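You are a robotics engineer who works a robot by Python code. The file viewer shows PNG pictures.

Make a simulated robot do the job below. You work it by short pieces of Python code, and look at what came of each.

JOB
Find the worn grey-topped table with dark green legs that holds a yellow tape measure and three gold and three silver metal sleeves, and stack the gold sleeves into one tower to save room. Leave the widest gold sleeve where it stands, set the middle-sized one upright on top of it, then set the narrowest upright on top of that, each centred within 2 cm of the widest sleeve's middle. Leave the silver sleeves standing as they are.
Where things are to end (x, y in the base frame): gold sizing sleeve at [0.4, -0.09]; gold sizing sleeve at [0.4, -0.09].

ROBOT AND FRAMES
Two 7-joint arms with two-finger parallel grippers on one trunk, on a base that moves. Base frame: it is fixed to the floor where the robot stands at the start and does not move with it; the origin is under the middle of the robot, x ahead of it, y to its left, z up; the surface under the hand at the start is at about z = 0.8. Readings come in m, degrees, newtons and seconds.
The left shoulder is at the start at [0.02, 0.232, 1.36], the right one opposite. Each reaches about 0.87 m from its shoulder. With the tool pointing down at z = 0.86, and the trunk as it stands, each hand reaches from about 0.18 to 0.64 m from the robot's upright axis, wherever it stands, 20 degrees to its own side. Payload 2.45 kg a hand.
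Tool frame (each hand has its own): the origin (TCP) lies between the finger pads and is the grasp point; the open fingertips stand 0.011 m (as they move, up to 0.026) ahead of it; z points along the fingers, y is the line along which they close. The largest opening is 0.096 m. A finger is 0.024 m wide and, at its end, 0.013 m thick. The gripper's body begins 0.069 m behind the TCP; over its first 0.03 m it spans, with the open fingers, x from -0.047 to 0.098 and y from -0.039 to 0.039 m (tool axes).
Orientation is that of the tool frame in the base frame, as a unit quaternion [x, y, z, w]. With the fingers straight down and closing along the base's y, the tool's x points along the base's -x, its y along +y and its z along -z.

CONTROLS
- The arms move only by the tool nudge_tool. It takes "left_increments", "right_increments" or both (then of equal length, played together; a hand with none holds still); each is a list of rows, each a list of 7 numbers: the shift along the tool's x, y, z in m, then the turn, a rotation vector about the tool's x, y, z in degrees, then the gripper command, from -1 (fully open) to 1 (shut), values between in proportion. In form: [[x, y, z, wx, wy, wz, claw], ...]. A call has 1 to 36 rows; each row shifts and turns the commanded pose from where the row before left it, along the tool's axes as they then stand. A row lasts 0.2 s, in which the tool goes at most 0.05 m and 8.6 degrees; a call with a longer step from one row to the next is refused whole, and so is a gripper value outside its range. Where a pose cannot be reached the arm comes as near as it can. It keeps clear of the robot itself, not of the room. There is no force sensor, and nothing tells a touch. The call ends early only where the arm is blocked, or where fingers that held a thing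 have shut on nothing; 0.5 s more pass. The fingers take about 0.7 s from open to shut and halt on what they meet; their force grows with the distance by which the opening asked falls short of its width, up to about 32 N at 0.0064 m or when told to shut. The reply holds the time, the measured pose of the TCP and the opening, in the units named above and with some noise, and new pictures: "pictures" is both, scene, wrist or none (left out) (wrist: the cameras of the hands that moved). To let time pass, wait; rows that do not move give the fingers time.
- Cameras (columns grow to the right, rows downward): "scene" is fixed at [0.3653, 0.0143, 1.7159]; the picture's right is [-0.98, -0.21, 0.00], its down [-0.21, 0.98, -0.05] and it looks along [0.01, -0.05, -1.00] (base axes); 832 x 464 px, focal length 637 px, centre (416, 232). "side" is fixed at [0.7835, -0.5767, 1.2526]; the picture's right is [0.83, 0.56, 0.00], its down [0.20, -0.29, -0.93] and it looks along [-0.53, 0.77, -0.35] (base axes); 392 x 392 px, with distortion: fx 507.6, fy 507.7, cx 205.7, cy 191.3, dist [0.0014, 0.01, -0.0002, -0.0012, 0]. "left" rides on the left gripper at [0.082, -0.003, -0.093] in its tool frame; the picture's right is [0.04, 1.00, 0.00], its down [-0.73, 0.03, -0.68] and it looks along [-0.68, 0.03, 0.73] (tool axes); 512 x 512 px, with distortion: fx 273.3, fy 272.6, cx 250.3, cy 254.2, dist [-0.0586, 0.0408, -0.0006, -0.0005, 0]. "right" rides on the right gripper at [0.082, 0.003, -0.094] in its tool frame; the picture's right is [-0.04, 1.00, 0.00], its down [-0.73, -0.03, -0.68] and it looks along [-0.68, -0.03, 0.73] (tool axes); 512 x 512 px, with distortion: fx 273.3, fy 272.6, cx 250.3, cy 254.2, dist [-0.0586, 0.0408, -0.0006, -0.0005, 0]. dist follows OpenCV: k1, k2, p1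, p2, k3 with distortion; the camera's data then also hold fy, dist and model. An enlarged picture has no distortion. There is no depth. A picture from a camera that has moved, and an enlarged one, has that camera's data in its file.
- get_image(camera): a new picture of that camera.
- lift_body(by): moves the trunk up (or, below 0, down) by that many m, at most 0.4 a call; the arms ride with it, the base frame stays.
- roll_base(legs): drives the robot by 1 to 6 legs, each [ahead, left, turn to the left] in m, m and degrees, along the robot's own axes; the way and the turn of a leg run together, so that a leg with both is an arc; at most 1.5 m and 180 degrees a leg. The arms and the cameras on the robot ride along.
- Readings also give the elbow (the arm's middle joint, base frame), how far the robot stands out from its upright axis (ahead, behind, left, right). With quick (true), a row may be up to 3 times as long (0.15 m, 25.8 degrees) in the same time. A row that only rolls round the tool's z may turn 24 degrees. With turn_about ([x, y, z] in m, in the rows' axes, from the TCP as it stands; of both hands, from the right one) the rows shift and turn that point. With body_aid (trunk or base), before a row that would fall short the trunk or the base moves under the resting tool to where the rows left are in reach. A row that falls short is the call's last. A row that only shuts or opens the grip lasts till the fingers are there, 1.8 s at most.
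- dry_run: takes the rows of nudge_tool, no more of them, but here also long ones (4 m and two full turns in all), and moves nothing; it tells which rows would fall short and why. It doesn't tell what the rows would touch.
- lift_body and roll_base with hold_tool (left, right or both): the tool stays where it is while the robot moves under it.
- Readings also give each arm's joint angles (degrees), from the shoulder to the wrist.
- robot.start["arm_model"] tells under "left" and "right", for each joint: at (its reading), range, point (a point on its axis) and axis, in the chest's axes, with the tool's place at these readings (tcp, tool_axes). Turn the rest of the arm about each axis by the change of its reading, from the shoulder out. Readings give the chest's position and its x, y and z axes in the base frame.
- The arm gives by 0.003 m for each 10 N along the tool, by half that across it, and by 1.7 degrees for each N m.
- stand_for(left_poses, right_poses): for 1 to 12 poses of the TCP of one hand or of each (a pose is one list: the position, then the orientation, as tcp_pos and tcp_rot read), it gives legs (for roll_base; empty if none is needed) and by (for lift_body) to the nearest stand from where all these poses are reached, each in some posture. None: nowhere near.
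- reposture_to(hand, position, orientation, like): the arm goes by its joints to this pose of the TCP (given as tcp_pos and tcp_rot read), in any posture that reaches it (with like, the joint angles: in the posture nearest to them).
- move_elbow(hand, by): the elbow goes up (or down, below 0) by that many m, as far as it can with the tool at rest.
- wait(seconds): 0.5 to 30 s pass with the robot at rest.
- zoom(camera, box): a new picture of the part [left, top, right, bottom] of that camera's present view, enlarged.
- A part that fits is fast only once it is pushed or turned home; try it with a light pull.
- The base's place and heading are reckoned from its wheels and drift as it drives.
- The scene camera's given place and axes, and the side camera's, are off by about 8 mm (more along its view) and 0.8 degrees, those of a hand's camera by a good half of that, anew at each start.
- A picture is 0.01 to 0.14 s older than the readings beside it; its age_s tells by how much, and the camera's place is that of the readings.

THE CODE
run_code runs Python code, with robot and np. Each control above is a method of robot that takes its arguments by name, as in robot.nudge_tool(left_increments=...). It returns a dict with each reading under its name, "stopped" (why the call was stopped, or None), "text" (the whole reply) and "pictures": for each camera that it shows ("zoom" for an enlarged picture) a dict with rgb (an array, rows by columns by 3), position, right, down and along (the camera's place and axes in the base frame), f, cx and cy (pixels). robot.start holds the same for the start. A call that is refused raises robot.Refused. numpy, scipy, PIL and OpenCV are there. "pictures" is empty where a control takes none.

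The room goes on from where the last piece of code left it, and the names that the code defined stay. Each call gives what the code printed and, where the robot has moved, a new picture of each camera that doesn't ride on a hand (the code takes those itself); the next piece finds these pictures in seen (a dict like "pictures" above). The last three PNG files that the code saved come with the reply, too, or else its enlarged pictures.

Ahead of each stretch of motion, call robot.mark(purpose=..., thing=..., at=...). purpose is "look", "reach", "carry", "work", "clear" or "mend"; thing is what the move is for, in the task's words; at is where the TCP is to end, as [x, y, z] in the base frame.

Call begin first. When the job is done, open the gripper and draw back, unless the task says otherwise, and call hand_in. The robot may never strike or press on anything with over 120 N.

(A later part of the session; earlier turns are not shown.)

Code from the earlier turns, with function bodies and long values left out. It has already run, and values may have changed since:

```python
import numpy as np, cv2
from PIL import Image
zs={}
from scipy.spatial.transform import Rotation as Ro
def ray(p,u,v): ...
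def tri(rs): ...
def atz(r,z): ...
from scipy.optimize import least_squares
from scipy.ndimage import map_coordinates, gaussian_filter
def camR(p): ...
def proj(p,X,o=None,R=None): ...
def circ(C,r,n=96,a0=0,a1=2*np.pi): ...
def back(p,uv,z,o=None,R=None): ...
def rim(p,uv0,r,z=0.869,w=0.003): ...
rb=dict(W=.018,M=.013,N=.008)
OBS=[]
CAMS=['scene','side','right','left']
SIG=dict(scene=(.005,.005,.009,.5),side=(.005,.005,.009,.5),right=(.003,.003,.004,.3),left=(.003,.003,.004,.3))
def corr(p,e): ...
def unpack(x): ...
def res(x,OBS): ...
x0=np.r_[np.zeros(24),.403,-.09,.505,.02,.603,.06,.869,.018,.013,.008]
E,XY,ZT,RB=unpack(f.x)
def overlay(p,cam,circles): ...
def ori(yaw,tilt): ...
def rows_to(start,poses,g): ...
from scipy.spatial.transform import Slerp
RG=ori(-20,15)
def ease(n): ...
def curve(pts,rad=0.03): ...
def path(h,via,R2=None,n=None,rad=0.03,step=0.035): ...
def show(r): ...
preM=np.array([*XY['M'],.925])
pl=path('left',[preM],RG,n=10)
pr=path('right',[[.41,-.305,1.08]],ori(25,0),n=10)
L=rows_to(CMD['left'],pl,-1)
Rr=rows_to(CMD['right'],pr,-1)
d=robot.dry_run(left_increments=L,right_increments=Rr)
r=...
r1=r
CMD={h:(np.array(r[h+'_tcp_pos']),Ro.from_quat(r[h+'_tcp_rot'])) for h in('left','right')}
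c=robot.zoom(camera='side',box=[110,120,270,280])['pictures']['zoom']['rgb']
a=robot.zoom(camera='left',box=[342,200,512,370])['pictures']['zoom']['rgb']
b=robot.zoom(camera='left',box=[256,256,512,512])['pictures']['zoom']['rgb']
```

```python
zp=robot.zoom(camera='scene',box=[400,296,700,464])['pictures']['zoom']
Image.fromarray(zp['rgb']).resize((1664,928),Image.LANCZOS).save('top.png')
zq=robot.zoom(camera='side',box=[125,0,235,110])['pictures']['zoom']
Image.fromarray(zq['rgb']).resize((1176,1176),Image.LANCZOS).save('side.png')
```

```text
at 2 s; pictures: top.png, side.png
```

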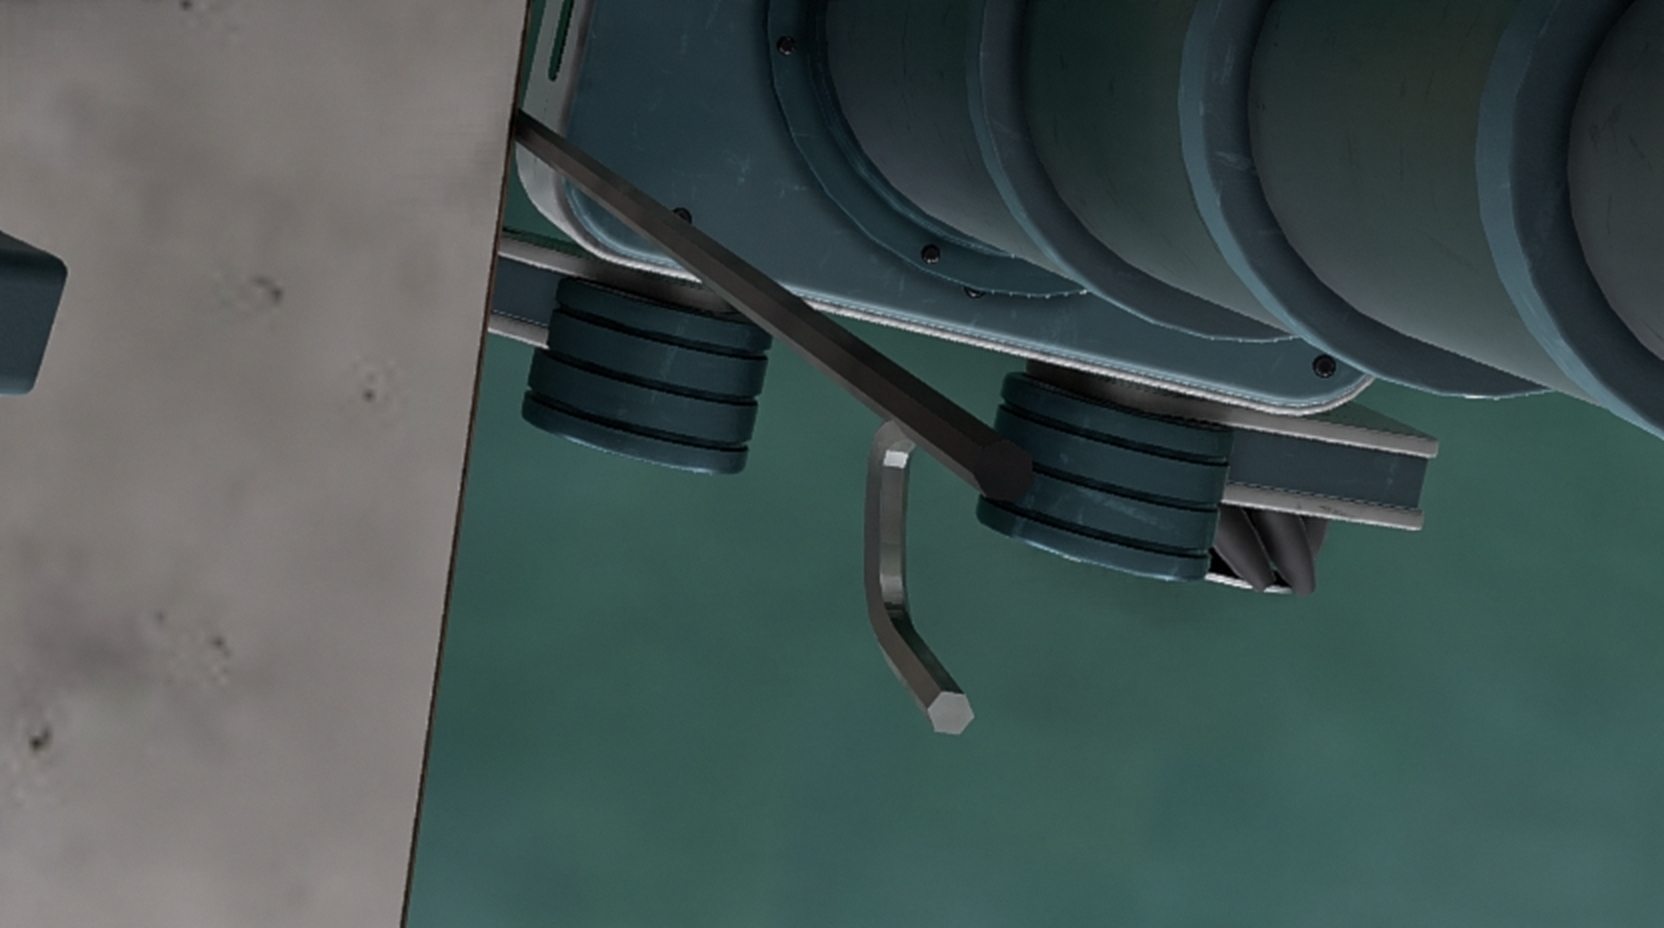

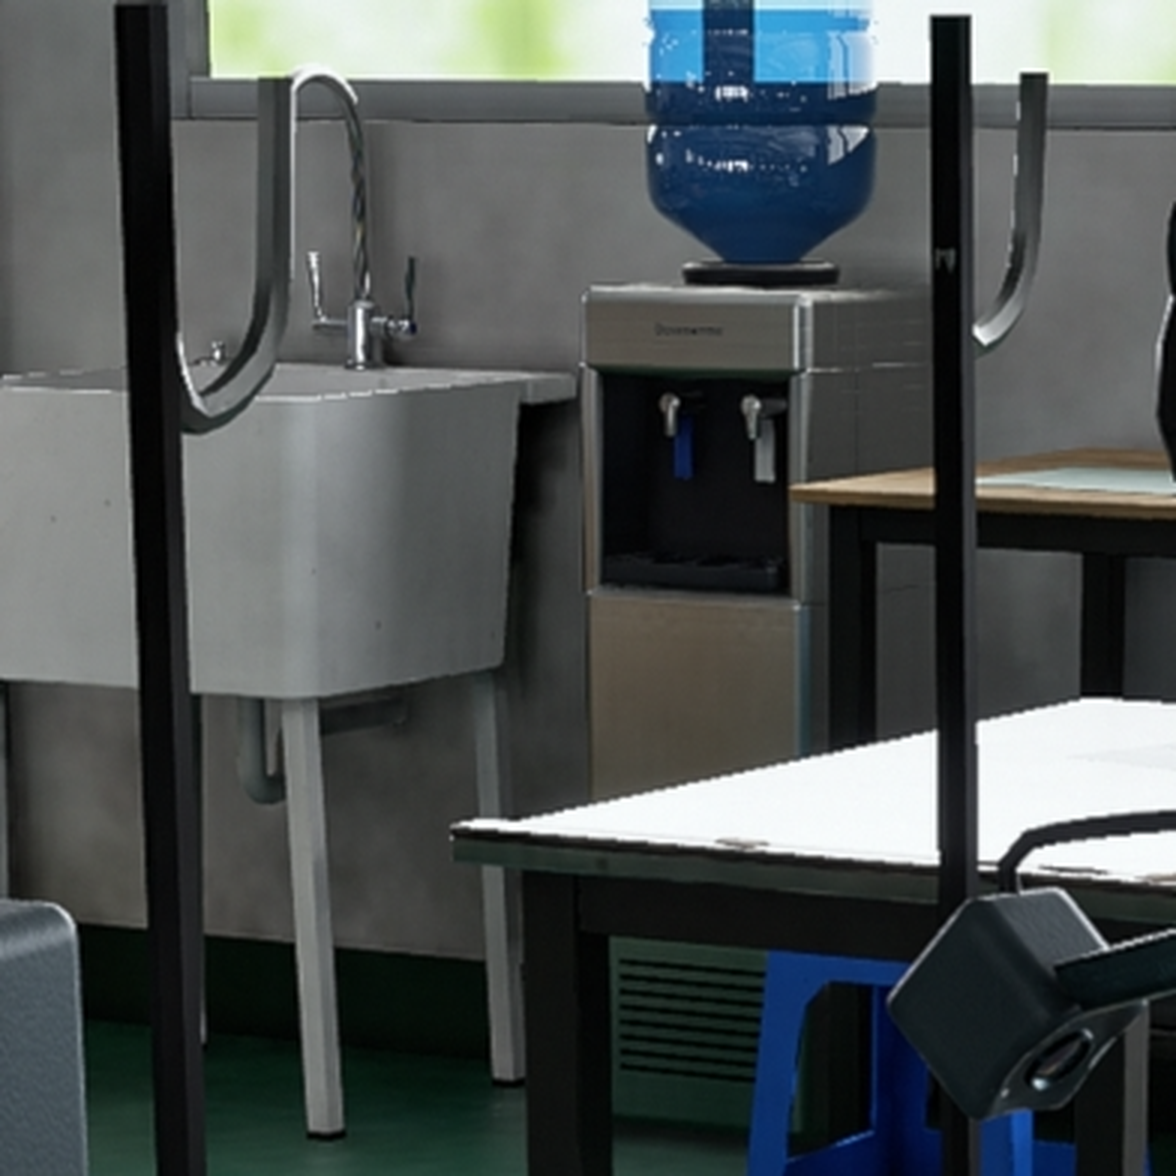

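```python
def cray(p,cam,u,v):
    o,R=corr(p,E[cam]); d=R@np.array([(u-p['cx'])/p['f'],(v-p['cy'])/p.get('fy',p['f']),1]); return o,d/np.linalg.norm(d)
T1=tri([cray(zp,'scene',1003/2,469/2),cray(zq,'side',141/3,4/3)]); H1=tri([cray(zp,'scene',951/2,713/2),cray(zq,'side',276/3,78/3)])
print(T1,H1)
o,R=corr(zq,E['side']); d1=(T1[0]-o)@R[:,2]; dh=(H1[0]-o)@R[:,2]
o,d=cray(zq,'side',951/3,16/3); T2=o+d*d1*1.292/(d@R[:,2]); print(T2)
o,d=cray(zq,'side',1034/3,73/3); H2=o+d*(d1*.292+dh)/(d@R[:,2]); print(H2)
AM=robot.start['arm_model']
def fk(h,q,rd):
    m=AM[h]; R=np.eye(3); t=np.zeros(3); pts=[]
    for i in range(7):
        p=np.array(m['point'][i]); a=np.array(m['axis'][i]); pts.append(R@p+t)
        Q=Ro.from_rotvec(a/np.linalg.norm(a)*np.radians(q[i]-m['at'][i])).as_matrix()
        t=R@(p-Q@p)+t; R=R@Q
    pts.append(R@np.array(m['tcp'])+t)
    A=np.array(rd['chest axes']).T
    return np.array(pts)@A.T+np.array(rd['chest position']),A@R@np.array(m['tool_axes']).T
def segd(P,a,b):
    t=np.clip((P-a)@(b-a)/((b-a)@(b-a)),0,1); return np.linalg.norm(P-a-t*(b-a)),t,a+t*(b-a)
for rd in (robot.start,r1):
    pts,Rt=fk('left',rd['left_joint angles'],rd); print(pts)
    print(segd(T2,pts[1],pts[3]),segd(H2,pts[1],pts[3]))
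    u=(pts[2]-pts[1])/np.linalg.norm(pts[2]-pts[1]); print('axis3',segd(T2,pts[1],pts[1]+.34*u))
```

```text
(array([0.2327, 0.059 , 1.2522]), [np.float64(0.0008234607075230542), np.float64(0.0008234607075228502)]) (array([0.2297, 0.092 , 1.2416]), [np.float64(0.0009873306055408182), np.float64(0.0009873306055408738)])
[0.1947 0.3242 1.2472]
[0.1918 0.3574 1.2367]
[[0.0208 0.1619 1.3598]
 [0.0208 0.2329 1.3598]
 [0.1006 0.2944 1.3387]
 [0.3051 0.4137 1.2878]
 [0.3649 0.3265 1.2822]
 [0.4318 0.1218 1.284 ]
 [0.432  0.1218 1.229 ]
 [0.4326 0.1217 1.0774]]
(np.float64(0.07112219590880901), np.float64(0.6238049447341799), array([0.1982, 0.3457, 1.3149])) (np.float64(0.07748008237095519), np.float64(0.6737379013387101), array([0.2124, 0.3547, 1.3113]))
axis3 (np.float64(0.07829451258194607), np.float64(0.6248146527963085), array([0.1855, 0.3598, 1.3163]))
[[0.0204 0.1603 1.3596]
 [0.0204 0.2313 1.3597]
 [0.1074 0.2821 1.3384]
 [0.3242 0.3745 1.2826]
 [0.3802 0.2877 1.2594]
 [0.4397 0.0835 1.2258]
 [0.445  0.0825 1.1711]
 [0.4595 0.0796 1.0202]]
(np.float64(0.06623523300765195), np.float64(0.630981995549079), array([0.2121, 0.3217, 1.3111])) (np.float64(0.08387874994486955), np.float64(0.6703907517925596), array([0.2241, 0.3273, 1.308 ]))
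axis3 (np.float64(0.06960911220901395), np.float64(0.636357696146493), array([0.2031, 0.3382, 1.3149]))
at 2 s; pictures: none, as the robot has not moved
```

```python
def zoom_at(cam,X,half,pic=None):
    p=pic or robot.get_image(camera=cam)['pictures'][cam]
    o,R=corr(p,E[cam]); c=(np.array(X)-o)@R
    K=np.array([[p['f'],0,p['cx']],[0,p.get('fy',p['f']),p['cy']],[0,0,1]])
    u,v=cv2.projectPoints(c[None],np.zeros(3),np.zeros(3),K,np.array(p.get('dist',np.zeros(5)),float))[0][0,0]
    H,W=p['rgb'].shape[:2]; s=min(max(half*p['f']/c[2],H/12),H/2); sw=s*W/H
    u=np.clip(u,sw,W-sw); v=np.clip(v,s,H-s)
    return robot.zoom(camera=cam,box=[int(round(t)) for t in(u-sw,v-s,u+sw,v+s)])['pictures']['zoom']
def observe(cam,n,add=True):
    C=np.array([*XY[n],ZT]); p=zoom_at(cam,C-[0,0,.02],.05); o,R=corr(p,E[cam]); uv=proj(p,C,o,R)[0]
    pts,C2,rr,s,k=rim(p,uv,rb[n],z=ZT,w=0.004); print(cam,n,C2,round(rr,5),round(s,5),k)
    if add and k>60: OBS.append(dict(cam=cam,n=n,p=p,pts=pts))
    im=p['rgb'].copy()
    for u,v in pts: cv2.circle(im,(int(u),int(v)),1,(255,0,0),-1)
    return im
ims=[observe(c,n) for c,n in(('right','W'),('right','M'),('left','M'),('left','N'))]
Image.fromarray(np.hstack(ims)).save('r.png')
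RM=ori(25,12)
for tn in (22,26,30):
    RN=ori(25,tn)
    ps=[([*XY['M'],.925],RM),([*XY['M'],.855],RM),([*XY['M'],.95],RM),([*XY['W'],.95],RM),([*XY['W'],.92],RM),([*XY['W'],1.0],RM),([*XY['N'],.93],RN),([*XY['N'],.85],RN),([*XY['N'],.96],RN),([*XY['W'],1.02],RN),([*XY['W'],.985],RN),([.37,-.11,1.08],RN)]
    pls=[([.43,.20,1.12],ori(-30,0))]*len(ps)
    print(tn,robot.dry_run(left_increments=rows_to(CMD['left'],pls,-1),right_increments=rows_to(CMD['right'],ps,-1))['text'])
```

```text
right W [ 0.397  -0.0888  0.8786] 0.01791 4e-05 96
right M [0.4969 0.0205 0.8786] 0.01289 3e-05 96
left M [0.5058 0.0166 0.8786] 0.0127 4e-05 96
left N [0.599  0.0567 0.8786] 0.00773 3e-05 96
22 every row is in reach
26 every row is in reach
30 every row is in reach
at 2 s; pictures: scene, side
```

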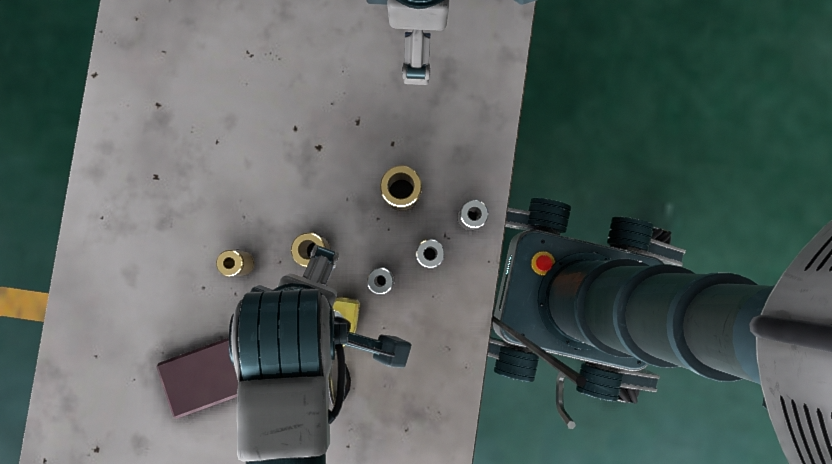

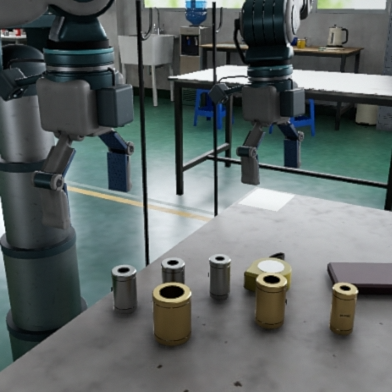

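```python
def show(r,h='right'):
    print({k:r[k] for k in('stopped','time_s',h+'_tcp_pos',h+'_tcp_rot',h+'_width',h+'_joint angles','left_elbow','right_elbow','chest position','robot x, y, heading')})
    print('cmd',CMD[h][0],'rot err',(Ro.from_quat(r[h+'_tcp_rot'])*CMD[h][1].inv()).as_rotvec(degrees=True))
def go(h,poses,g,pictures=None):
    rows=rows_to(CMD[h],poses,g); kw={h+'_increments':rows}
    if pictures: kw['pictures']=pictures
    r=robot.nudge_tool(**kw)
    if r['stopped']: print(r['text']); CMD[h]=(np.array(r[h+'_tcp_pos']),Ro.from_quat(r[h+'_tcp_rot']))
    else: CMD[h]=(np.array(poses[-1][0]),poses[-1][1])
    show(r,h); return r
robot.mark(purpose='mend',thing='left arm, lifted clear of the hook post',at=[.43,.20,1.14])
r=go('left',path('left',[[.445,.105,1.09],[.43,.20,1.14]],ori(-28,0),rad=.05,step=.03),-1,'wrist')
Image.fromarray(r['pictures']['left']['rgb']).save('l.png')
pts,_=fk('left',r['left_joint angles'],r); print(segd(T2,pts[1],pts[3])[0],segd(H2,pts[1],pts[3])[0])
```

```text
{'stopped': None, 'time_s': 4.9, 'left_tcp_pos': [0.4302, 0.2011, 1.14], 'left_tcp_rot': [0.245, 0.97, -0.002, 0.002], 'left_width': 0.0959, 'left_joint angles': [87.2, 50.1, -88.3, 115.1, -92.1, 89.9, -143.3], 'left_elbow': [0.2644, 0.4744, 1.3437], 'right_elbow': [0.218, -0.4864, 1.2355], 'chest position': [0.005, -0.0005, 1.3571], 'robot x, y, heading': [-0.0028, -0.0013, -0.1]}
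cmd [0.43 0.2  1.14] rot err [-0.2777 -0.1669 -0.3503]
0.12022885372821795 0.11942581062110127
at 5 s; pictures: scene, side, l.png
```

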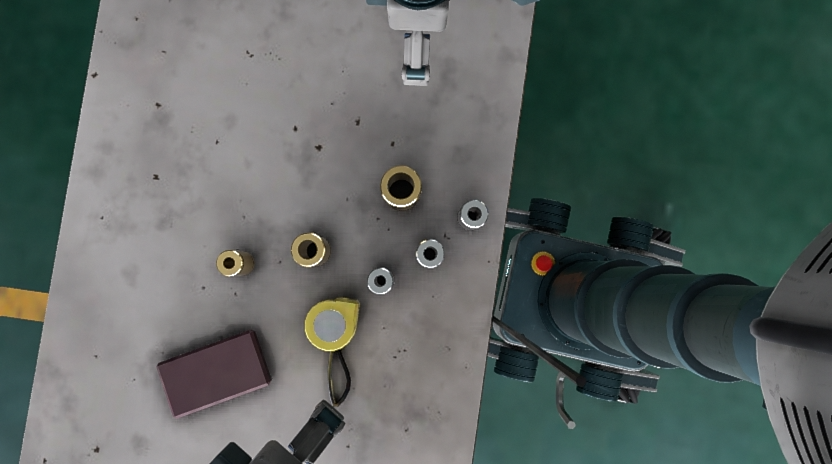

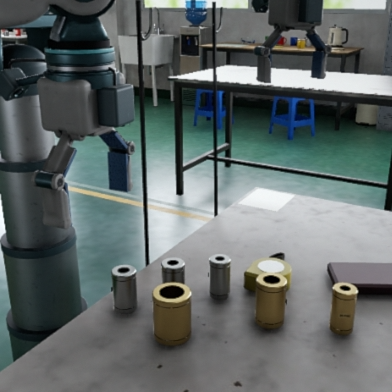

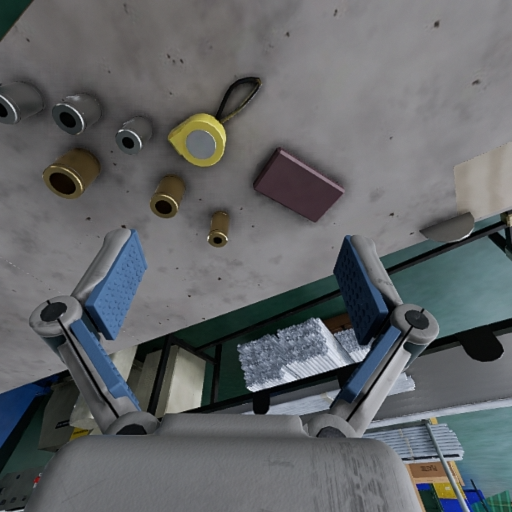

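```python
ims=[observe('left',n) for n in 'WMN']
preM=np.array([.502,.017,.925])
robot.mark(purpose='reach',thing='middle-sized gold sleeve',at=[.502,.017,.855])
r=go('right',path('right',[[.495,0.0,.975],preM],RM,rad=.05,step=.035),-1,'wrist')
Image.fromarray(r['pictures']['right']['rgb']).save('r.png')
if not r['stopped']:
    ims=[observe('right',n) for n in 'MN']
    Image.fromarray(np.hstack(ims)).save('r2.png')
```

```text
left W [ 0.4093 -0.0877  0.8786] 0.01955 0.00023 48
left M [0.5078 0.0177 0.8786] 0.01658 0.00021 51
left N [0.6015 0.0544 0.8786] 0.00781 2e-05 96
{'stopped': None, 'time_s': 8.9, 'right_tcp_pos': [0.5028, 0.0171, 0.9249], 'right_tcp_rot': [-0.211, 0.972, 0.022, 0.102], 'right_width': 0.096, 'right_joint angles': [54.5, 12.3, -78.1, 79.7, -132.7, 77.6, -138.7], 'left_elbow': [0.2647, 0.4788, 1.3453], 'right_elbow': [0.3015, -0.277, 1.1672], 'chest position': [0.0062, 0.0027, 1.357], 'robot x, y, heading': [-0.0028, -0.0013, -0.1]}
cmd [0.502 0.017 0.925] rot err [-0.0237  0.0136 -0.5064]
right M [0.4982 0.0107 0.8786] 0.01337 0.00023 49
right N [0.5914 0.0518 0.8786] 0.0092 0.00019 45
at 9 s; pictures: scene, side, r.png, r2.png
```

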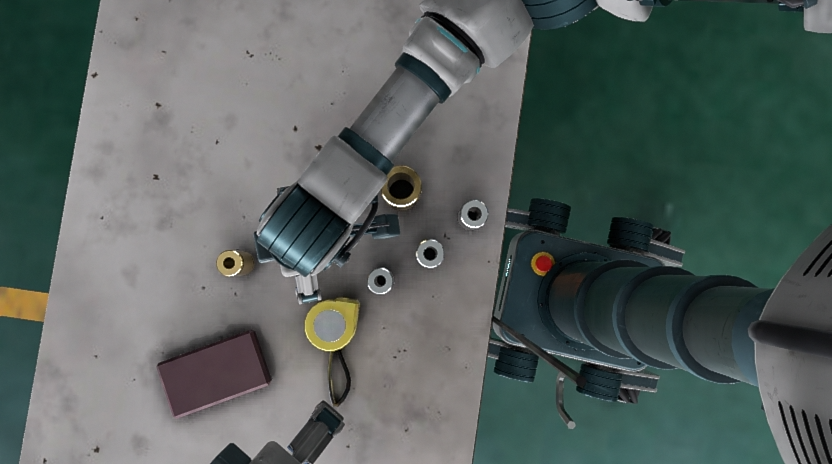

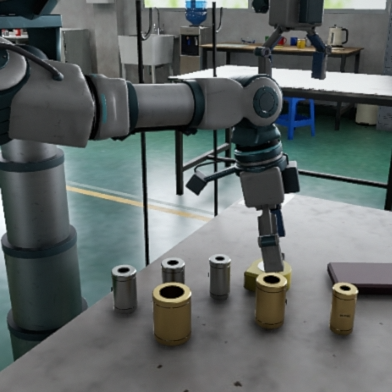

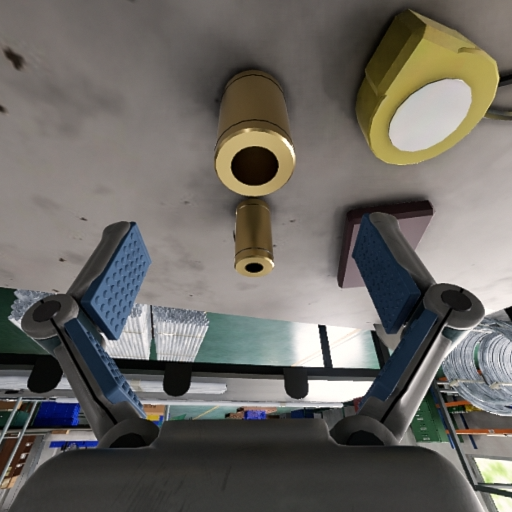

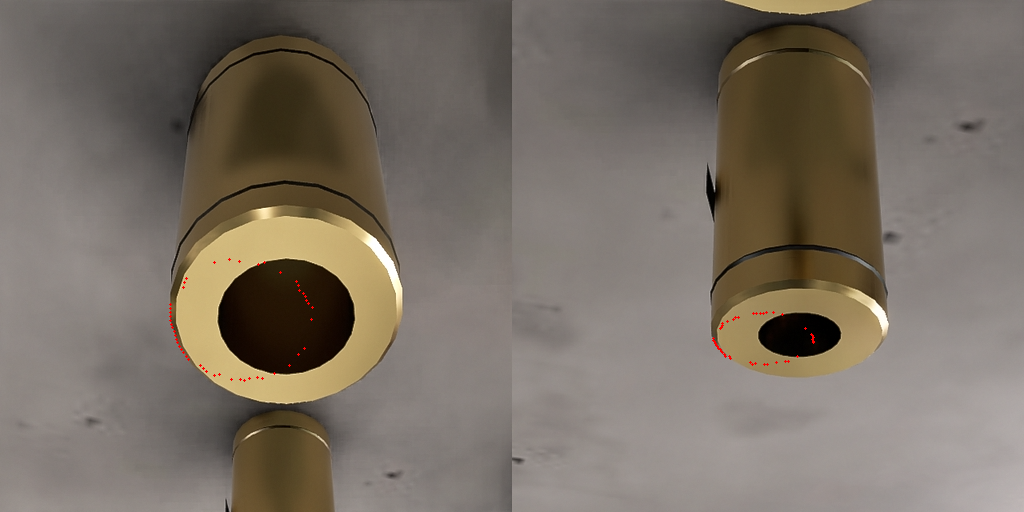

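```python
def coarse(p,uv0,r,z,span=0.012):
    g=gaussian_filter(np.log(p['rgb'].astype(float)[:,:,:2].mean(2)+20),1.5)
    C=atz(ray(p,*uv0),z); best=(-1e9,None)
    for dx in np.arange(-span,span,.0006):
        for dy in np.arange(-span,span,.0006):
            c=C+[dx,dy,0]; a=proj(p,circ(c,r-.0012,32)); b=proj(p,circ(c,r+.0012,32))
            s=np.minimum(map_coordinates(g,b.T[::-1],order=1,mode='nearest')-map_coordinates(g,a.T[::-1],order=1,mode='nearest'),1.0).sum()
            if s>best[0]: best=(s,c)
    return proj(p,best[1])[0]
def observe(cam,n,add=True,C=None,half=.05):
    C=np.array([*XY[n],ZT]) if C is None else np.array(C); p=zoom_at(cam,C-[0,0,.02],half); o,R=corr(p,E[cam]); uv=coarse(p,proj(p,C,o,R)[0],RB[n],C[2])
    pts,C2,rr,s,k=rim(p,uv,RB[n],z=C[2],w=0.002); print(cam,n,C2,round(rr,5),round(s,5),k)
    ob=dict(cam=cam,n=n,p=p,pts=pts)
    if add and k>70: OBS.append(ob)
    im=p['rgb'].copy()
    for u,v in pts: cv2.circle(im,(int(u),int(v)),1,(255,0,0),-1)
    observe.last=ob
    return im
ims=[observe('right',n) for n in 'MN']+[observe('left',n) for n in 'WN']
Image.fromarray(np.hstack(ims)).save('r2.png')
def bundle(OBS):
    keys=sorted({(ob['cam'],tuple(ob['p']['position'])) for ob in OBS if ob['cam'] in('left','right')})
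    def res(x):
        E,XY,zt_,RB=unpack(x); out=[]; dz=dict(zip('WMN',x[34:37])); V=x[37:].reshape(-1,6)
        for c in CAMS:
            s=SIG[c]; out+=list(E[c][:3]/np.array(s[:3]))+list(E[c][3:]/np.radians(s[3]))
        out+=[(RB[n]-rb[n])/0.0006 for n in 'WMN']+list(x[34:37]/.002)+list((V/np.array([.0006]*3+[.002]*3)).ravel())
        for ob in OBS:
            k=(ob['cam'],tuple(ob['p']['position'])); e=E[ob['cam']]+(V[keys.index(k)] if k in keys else 0)
            o,R=corr(ob['p'],e); B=back(ob['p'],ob['pts'][::4],zt_+dz[ob['n']],o,R)
            out+=list((np.hypot(*(B[:,:2]-XY[ob['n']]).T)-RB[ob['n']])/(0.0004 if k in keys else 0.0008))
        return np.array(out)
    f=least_squares(res,np.r_[x0,np.zeros(3+6*len(keys))],x_scale=0.001)
    sdv=np.sqrt(np.diag(np.linalg.inv(f.jac.T@f.jac)))
    E,XY,ZT,RB=unpack(f.x); print(f.cost,XY,ZT+f.x[34:37],RB,sdv[24:34]); [print(c,E[c][:3],np.degrees(E[c][3:])) for c in CAMS]
    for k,v in zip(keys,f.x[37:].reshape(-1,6)): print(k[0],np.array(k[1]),v[:3],np.degrees(v[3:]))
    return E,XY,ZT+f.x[34:37].mean(),RB
E,XY,ZT,RB=bundle(OBS)
```

```text
right M [0.4943 0.0183 0.8786] 0.01285 4e-05 96
right N [0.5875 0.0575 0.8786] 0.00774 3e-05 96
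left W [ 0.4085 -0.0933  0.8786] 0.01765 6e-05 96
left N [0.6006 0.0552 0.8786] 0.00779 3e-05 96
12.163127656646534 {'W': array([ 0.3987, -0.0912]), 'M': array([0.4982, 0.0173]), 'N': array([0.5942, 0.0574])} [0.8767 0.8769 0.8751] {'W': np.float64(0.017794052412796833), 'M': np.float64(0.012807953019438257), 'N': np.float64(0.007867537471670627)} [0.0014 0.0015 0.0014 0.0015 0.0015 0.0016 0.0026 0.0001 0.0001 0.    ]
scene [ 0.0035 -0.0013  0.0078] [ 0.1678  0.4627 -0.7381]
side [ 0.0017 -0.0011  0.003 ] [ 0.554   0.1691 -0.0083]
right [-0.0017  0.0005  0.0034] [ 0.0482 -0.0881  0.0063]
left [ 0.001  -0.0038 -0.0077] [ 0.3901 -0.1154  0.1592]
left [0.3528 0.119  1.1678] [-0.0002 -0.0001 -0.0002] [ 0.051  -0.0122 -0.0425]
left [0.3564 0.2374 1.2327] [ 0.0001  0.     -0.0001] [-0.0113 -0.0174  0.035 ]
left [0.3567 0.2369 1.2336] [ 0.     -0.0002  0.    ] [0.0667 0.0089 0.0081]
left [0.3725 0.0898 1.1025] [0.0001 0.0002 0.0001] [-0.0495  0.0039  0.0226]
right [ 0.3299 -0.1815  1.1399] [0.0004 0.0003 0.0004] [-0.0318  0.0298  0.0112]
right [ 0.3304 -0.2445  1.1537] [-0.0002 -0.0004 -0.0003] [ 0.0567  0.0253 -0.0324]
right [ 0.4101 -0.02    1.0012] [-0.0003  0.0001  0.0001] [-0.0178 -0.068   0.0222]
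at 9 s; pictures: none, as the robot has not moved
```

```python
pr_=r['pictures']['right']
zf=robot.zoom(camera='right',box=[70,90,440,460])['pictures']['zoom']
o,R=corr(zf,E['right']); pT=np.array(r['right_tcp_pos']); RT=Ro.from_quat(r['right_tcp_rot'])
im=cv2.resize(zf['rgb'],None,fx=2,fy=2,interpolation=cv2.INTER_CUBIC)
for sy in(-1,1):
    for sx in(-1,1):
        for zz in(.011,-.03):
            u,v=proj(zf,pT+RT.apply([sx*.012,sy*.048,zz]),o,R)[0]; cv2.circle(im,(int(2*u),int(2*v)),3,(255,0,0),-1)
Image.fromarray(im).save('r.png')
print('cam in tool',RT.inv().apply(np.array(zf['position'])-pT))
ro=dict(W=.0268,M=.0218,N=.0168)
for n,vb in dict(W=368,M=367,N=353).items():
    o,R=corr(zs[n],E['side'])
    for rr in (ro[n],ro[n]-.0015):
        hs=np.arange(.055,.08,.0001); vv=[proj(zs[n],circ([*XY[n],ZT-h],rr),o,R)[:,1].max() for h in hs]; print(n,rr,np.interp(vb,vv,hs))
Image.fromarray(np.hstack([overlay(zs[n],'side',[([*XY[n],ZT],RB[n]),([*XY[n],ZT-.0015],ro[n]),([*XY[n],ZT-.068],ro[n])]) for n in 'WMN'])).save('side.png')
Image.fromarray(np.hstack([overlay(ob['p'],'right',[([*XY[ob['n']],ZT-.0015],ro[ob['n']]),([*XY[ob['n']],ZT-.068],ro[ob['n']])]) for ob in [OBS[6]]+OBS[-4:-2]])).save('r2.png')
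```

```text
cam in tool [ 0.0817  0.0047 -0.0953]
W 0.0268 0.06849267571546197
W 0.0253 0.06962753707869512
M 0.0218 0.06837183608251357
M 0.0203 0.06943642605706198
N 0.0168 0.0681064533711296
N 0.0153 0.06919828529039437
at 9 s; pictures: r.png, side.png, r2.png
```

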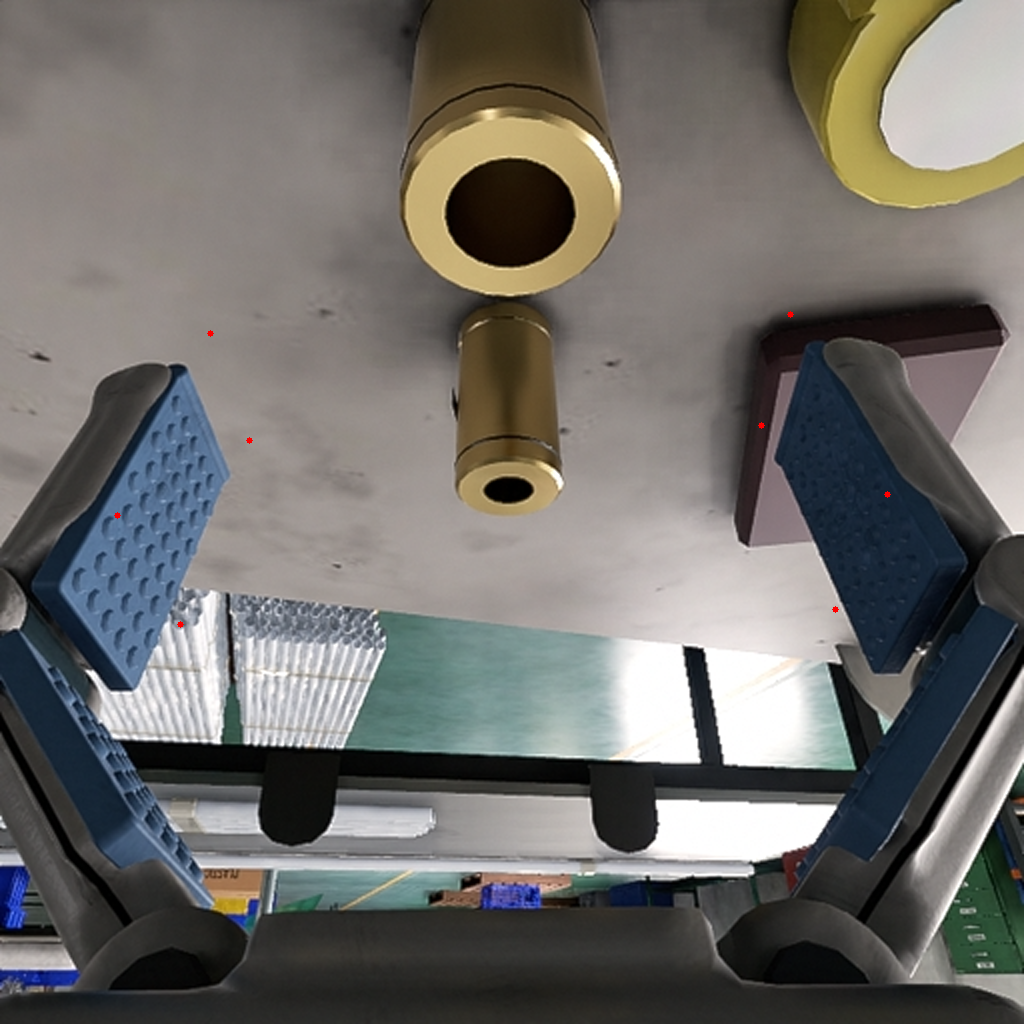

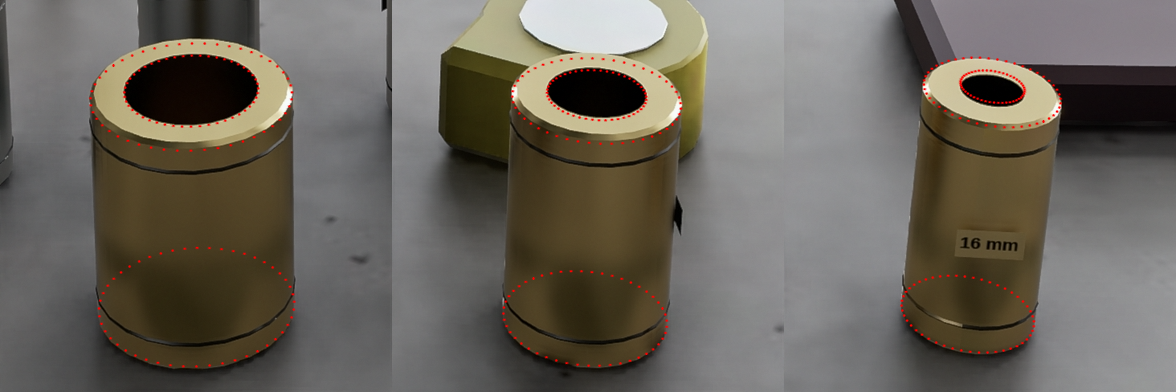

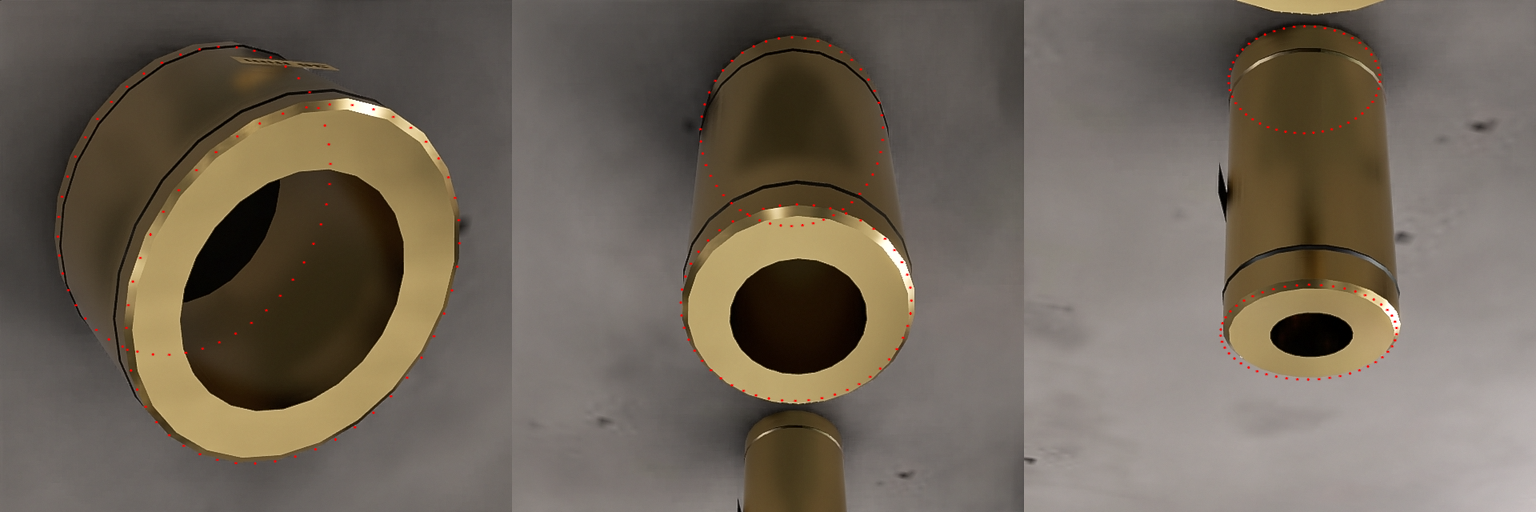

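```python
def toolcam(h,rds):
    ps=[];Rs=[]
    for rd in rds:
        p=rd['pictures'][h]; RT=Ro.from_quat(rd[h+'_tcp_rot']); ps.append(RT.inv().apply(np.array(p['position'])-rd[h+'_tcp_pos'])); Rs.append(RT.inv()*Ro.from_matrix(camR(p)))
    print(h,np.array(ps)); return np.mean(ps,0),Ro.concatenate(Rs).mean().as_matrix()
TC=dict(right=toolcam('right',[robot.start,r1,r]),left=toolcam('left',[robot.start,r1]))
TC['right']=(np.array([.082,.003,-.094]),TC['right'][1]); TC['left']=(np.array([.082,-.003,-.093]),TC['left'][1])
zfl=robot.zoom(camera='left',box=[70,90,440,460])['pictures']['zoom']
im=cv2.resize(zfl['rgb'],None,fx=2,fy=2,interpolation=cv2.INTER_CUBIC)
for sy in(-1,1):
    for sx in(-1,1):
        u,v=proj(zfl,np.array([sx*.012,sy*.048,.011]),*TC['left'])[0]; cv2.circle(im,(int(2*u),int(2*v)),3,(255,0,0),-1)
Image.fromarray(im).save('l.png')
zsf=zoom_at('side',[.5,.017,.91],.075); o,R=corr(zsf,E['side'])
im=cv2.resize(zsf['rgb'],None,fx=2,fy=2,interpolation=cv2.INTER_CUBIC)
zlf=zoom_at('left',[.5,.017,.91],.085); o2,R2=corr(zlf,E['left'])
im2=cv2.resize(zlf['rgb'],None,fx=2,fy=2,interpolation=cv2.INTER_CUBIC)
for sy in(-1,1):
    for sx in(-1,1):
        X=pT+RT.apply([sx*.012,sy*.048,.011])
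        u,v=proj(zsf,X,o,R)[0]; cv2.circle(im,(int(2*u),int(2*v)),3,(255,0,0),-1)
        u,v=proj(zlf,X,o2,R2)[0]; cv2.circle(im2,(int(2*u),int(2*v)),3,(255,0,0),-1)
Image.fromarray(im).save('side.png'); Image.fromarray(im2).save('l2.png')
```

```text
right [[ 0.0825  0.0022 -0.0945]
 [ 0.0808  0.0038 -0.0944]
 [ 0.0817  0.0047 -0.0953]]
left [[ 0.0842 -0.0022 -0.0936]
 [ 0.0823 -0.0031 -0.093 ]]
at 9 s; pictures: l.png, side.png, l2.png
```

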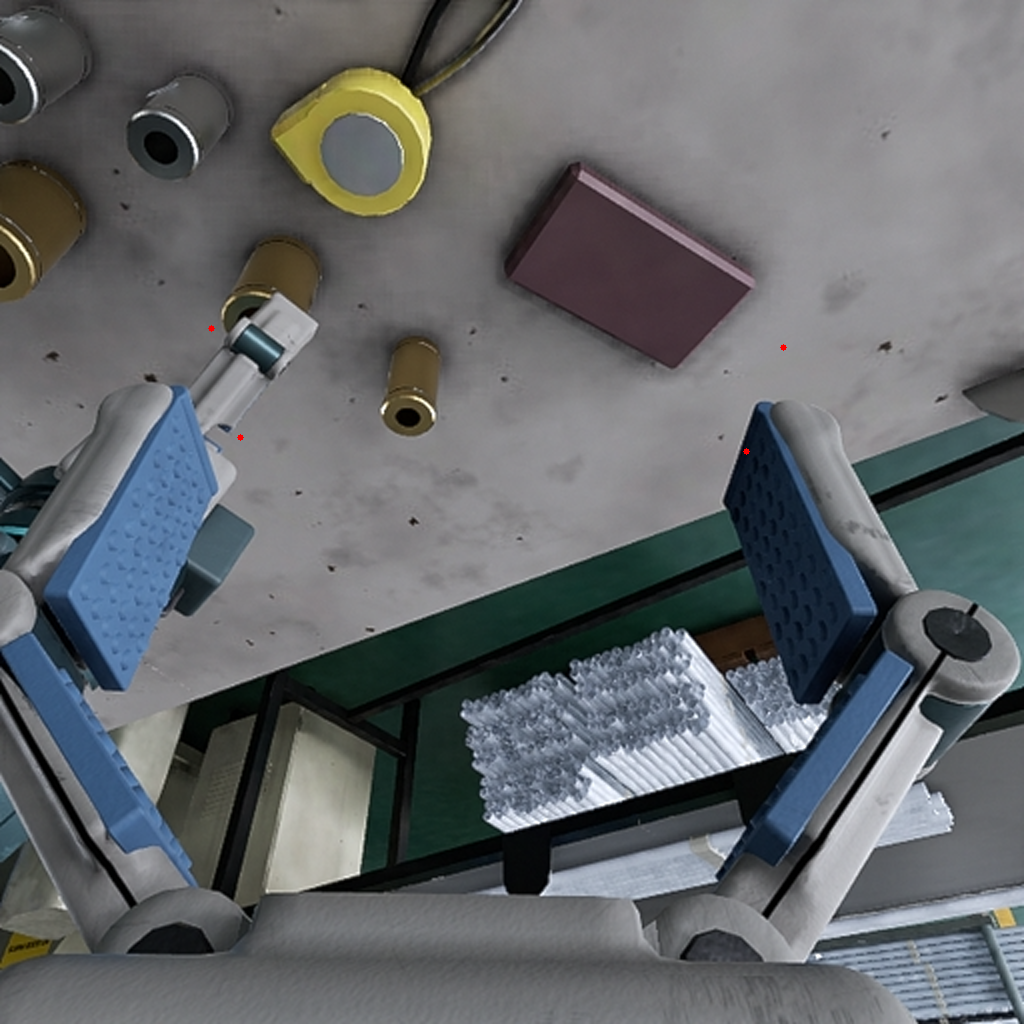

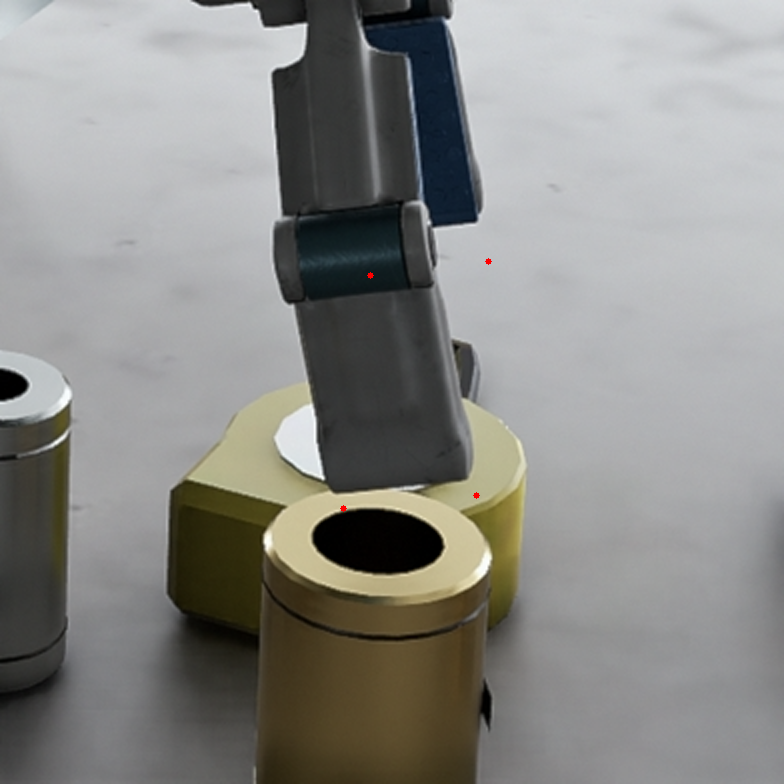

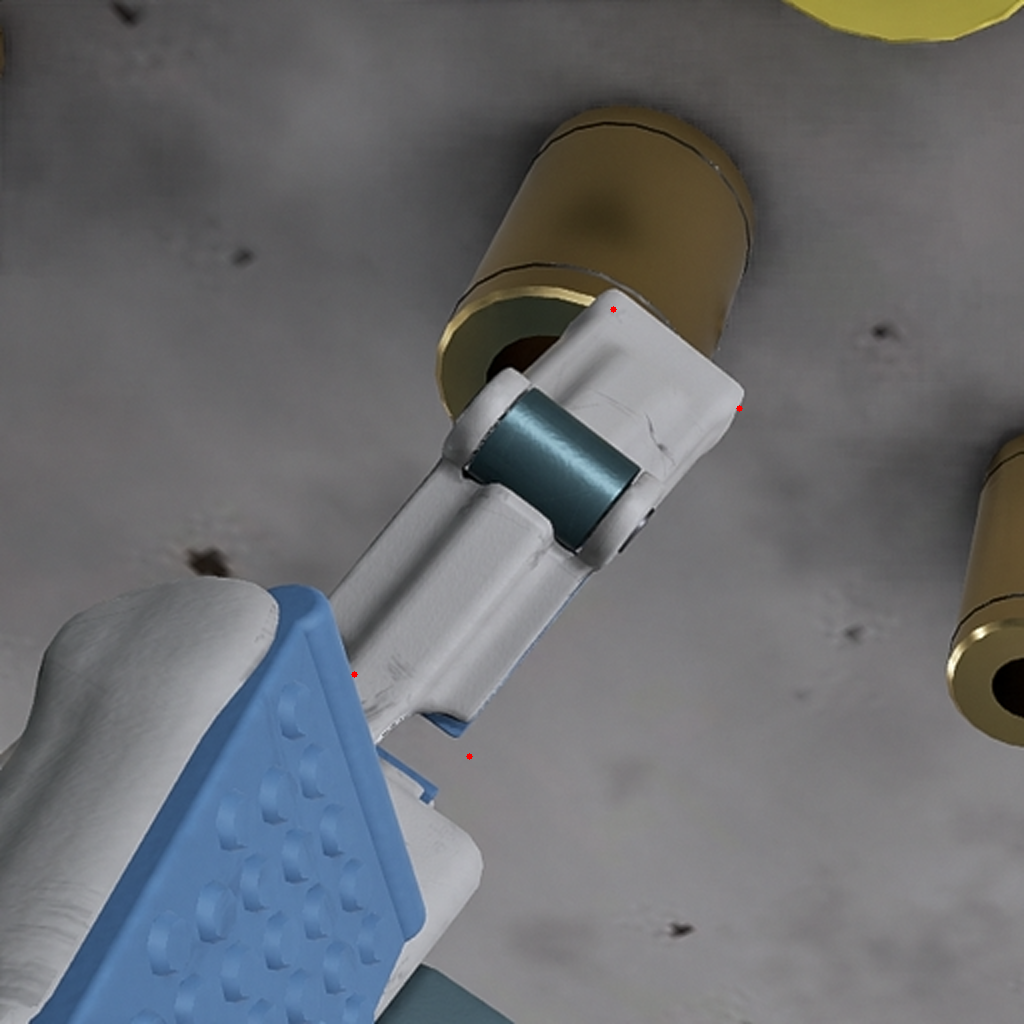

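```python
FO=[]
for cam,p,uvs in (('right',zf,[(186,365),(229,474),(808,342),(776,459)]),('left',zfl,[(186,387),(218,490),(758,403),(724,504)])):
    q=dict(p); q['position']=TC[cam][0]; q['right'],q['down'],q['along']=TC[cam][1].T
    for (sx,sy),uv in zip([(1,-1),(-1,-1),(1,1),(-1,1)],uvs): FO.append((cam,q,np.array([sx*.0115,sy*.048,.011]),np.array(uv)/2,.001))
pC,RC=CMD['right']
FO.append(('side',zsf,pC+RC.apply([-.0115,.048,.011]),np.array([478,221])/2,.0012))
FO.append(('left',zlf,pC+RC.apply([-.0115,-.048,.011]),np.array([459,737])/2,.0015))
def bundle(OBS,verbose=True):
    keys=sorted({(ob['cam'],tuple(ob['p']['position'])) for ob in OBS if ob['cam'] in('left','right')})
    def res(x):
        E,XY,zt_,RB=unpack(x); out=[]; dz=dict(zip('WMN',x[34:37])); V=x[37:].reshape(-1,6)
        for cam,q,X,uv,s in FO:
            o,R=corr(q,E[cam]); out+=list((proj(q,X,o,R)[0]-uv)/q['f']*((X-o)@R[:,2])/s)
        for c in CAMS:
            s=SIG[c]; out+=list(E[c][:3]/np.array(s[:3]))+list(E[c][3:]/np.radians(s[3]))
        out+=[(RB[n]-rb[n])/0.0006 for n in 'WMN']+list(x[34:37]/.001)+list((V/np.array([.0006]*3+[.002]*3)).ravel())
        for ob in OBS:
            k=(ob['cam'],tuple(ob['p']['position'])); e=E[ob['cam']]+(V[keys.index(k)] if k in keys else 0)
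            o,R=corr(ob['p'],e); B=back(ob['p'],ob['pts'][::4],zt_+dz[ob['n']],o,R)
            out+=list((np.hypot(*(B[:,:2]-XY[ob['n']]).T)-RB[ob['n']])/(0.0004 if k in keys else 0.0008))
        return np.array(out)
    f=least_squares(res,np.r_[x0,np.zeros(3+6*len(keys))],x_scale=0.001)
    sdv=np.sqrt(np.diag(np.linalg.inv(f.jac.T@f.jac)))
    E,XY,ZT,RB=unpack(f.x); print(f.cost,XY,ZT+f.x[34:37],RB,sdv[24:34]); [print(c,E[c][:3],np.degrees(E[c][3:])) for c in CAMS]
    print(f.fun[:2*len(FO)])
    return E,XY,ZT+f.x[34:37].mean(),RB
SIG['right']=SIG['left']=(.003,.003,.007,.4); SIG['scene']=SIG['side']=(.005,.005,.012,.6)
E,XY,ZT,RB=bundle(OBS)
```

```text
36.48681587412789 {'W': array([ 0.4002, -0.089 ]), 'M': array([0.4998, 0.0196]), 'N': array([0.5958, 0.0595])} [0.8692 0.8694 0.8679] {'W': np.float64(0.01780363581456897), 'M': np.float64(0.012818874291701064), 'N': np.float64(0.00787011623506207)} [0.0007 0.0006 0.0006 0.0005 0.0007 0.0006 0.0009 0.0001 0.     0.    ]
scene [ 0.0018 -0.0003  0.0151] [ 0.0755  0.4431 -0.6917]
side [0.0029 0.003  0.0072] [ 0.3445  0.255  -0.0759]
right [ 0.0003 -0.0042  0.0099] [-0.0356 -0.0976  0.0727]
left [ 0.0048 -0.0088 -0.0013] [ 0.2151 -0.3468  0.0939]
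[ 0.8875  0.2042  0.7618 -0.5417 -0.1073  0.4497 -0.0814 -0.8069  1.0609
  0.3004  0.8077 -0.9368 -0.1764  0.3273  0.1315 -1.1187 -1.267   1.3073
 -2.0325  4.2381]
at 9 s; pictures: none, as the robot has not moved
```

```python
gM=np.array([*XY['M'],.852])
robot.mark(purpose='reach',thing='middle-sized gold sleeve',at=[float(v) for v in gM])
ps=path('right',[[*XY['M'],.895],gM],step=.022); n=len(ps)
g=list(np.interp(np.arange(n),[0,3],[-.85,-.45]))
r=go('right',ps+[ps[-1]]*2,g+[-.1,1],'wrist')
Image.fromarray(r['pictures']['right']['rgb']).save('r.png')
zg=zoom_at('side',[*XY['M'],.845],.06); Image.fromarray(overlay(zg,'side',[([*XY['M'],ZT-.0015],ro['M']),([*XY['M'],ZT-.068],ro['M'])])).resize((784,784),Image.LANCZOS).save('side.png')
im=observe('right','M',add=False); obG=observe.last; Image.fromarray(im).save('r2.png')
def circle3(ob,guess):
    o,R=corr(ob['p'],E[ob['cam']])
    f=least_squares(lambda c:np.hypot(*(back(ob['p'],ob['pts'],c[2],o,R)[:,:2]-c[:2]).T)-RB[ob['n']],guess,x_scale=.001)
    return f.x,(f.x-o)@R,np.std(f.fun)
print(circle3(obG,[*XY['M'],ZT]))
```

```text
{'stopped': None, 'time_s': 11.8, 'right_tcp_pos': [0.5013, 0.0202, 0.853], 'right_tcp_rot': [-0.215, 0.971, 0.021, 0.101], 'right_width': 0.0426, 'right_joint angles': [49.9, 8.5, -80.3, 68.3, -135.8, 68.6, -142.4], 'left_elbow': [0.2647, 0.4788, 1.3453], 'right_elbow': [0.2894, -0.2519, 1.1425], 'chest position': [0.0058, 0.0029, 1.3568], 'robot x, y, heading': [-0.0028, -0.0013, -0.1]}
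cmd [0.4998 0.0196 0.852 ] rot err [-0.2038  0.0781 -0.0458]
right M [0.511  0.0244 0.8688] 0.01514 4e-05 96
(array([0.5005, 0.0202, 0.8688]), array([-0.0004,  0.0131,  0.1049]), np.float64(3.727811025613448e-05))
at 12 s; pictures: scene, side, r.png, side.png, r2.png
```

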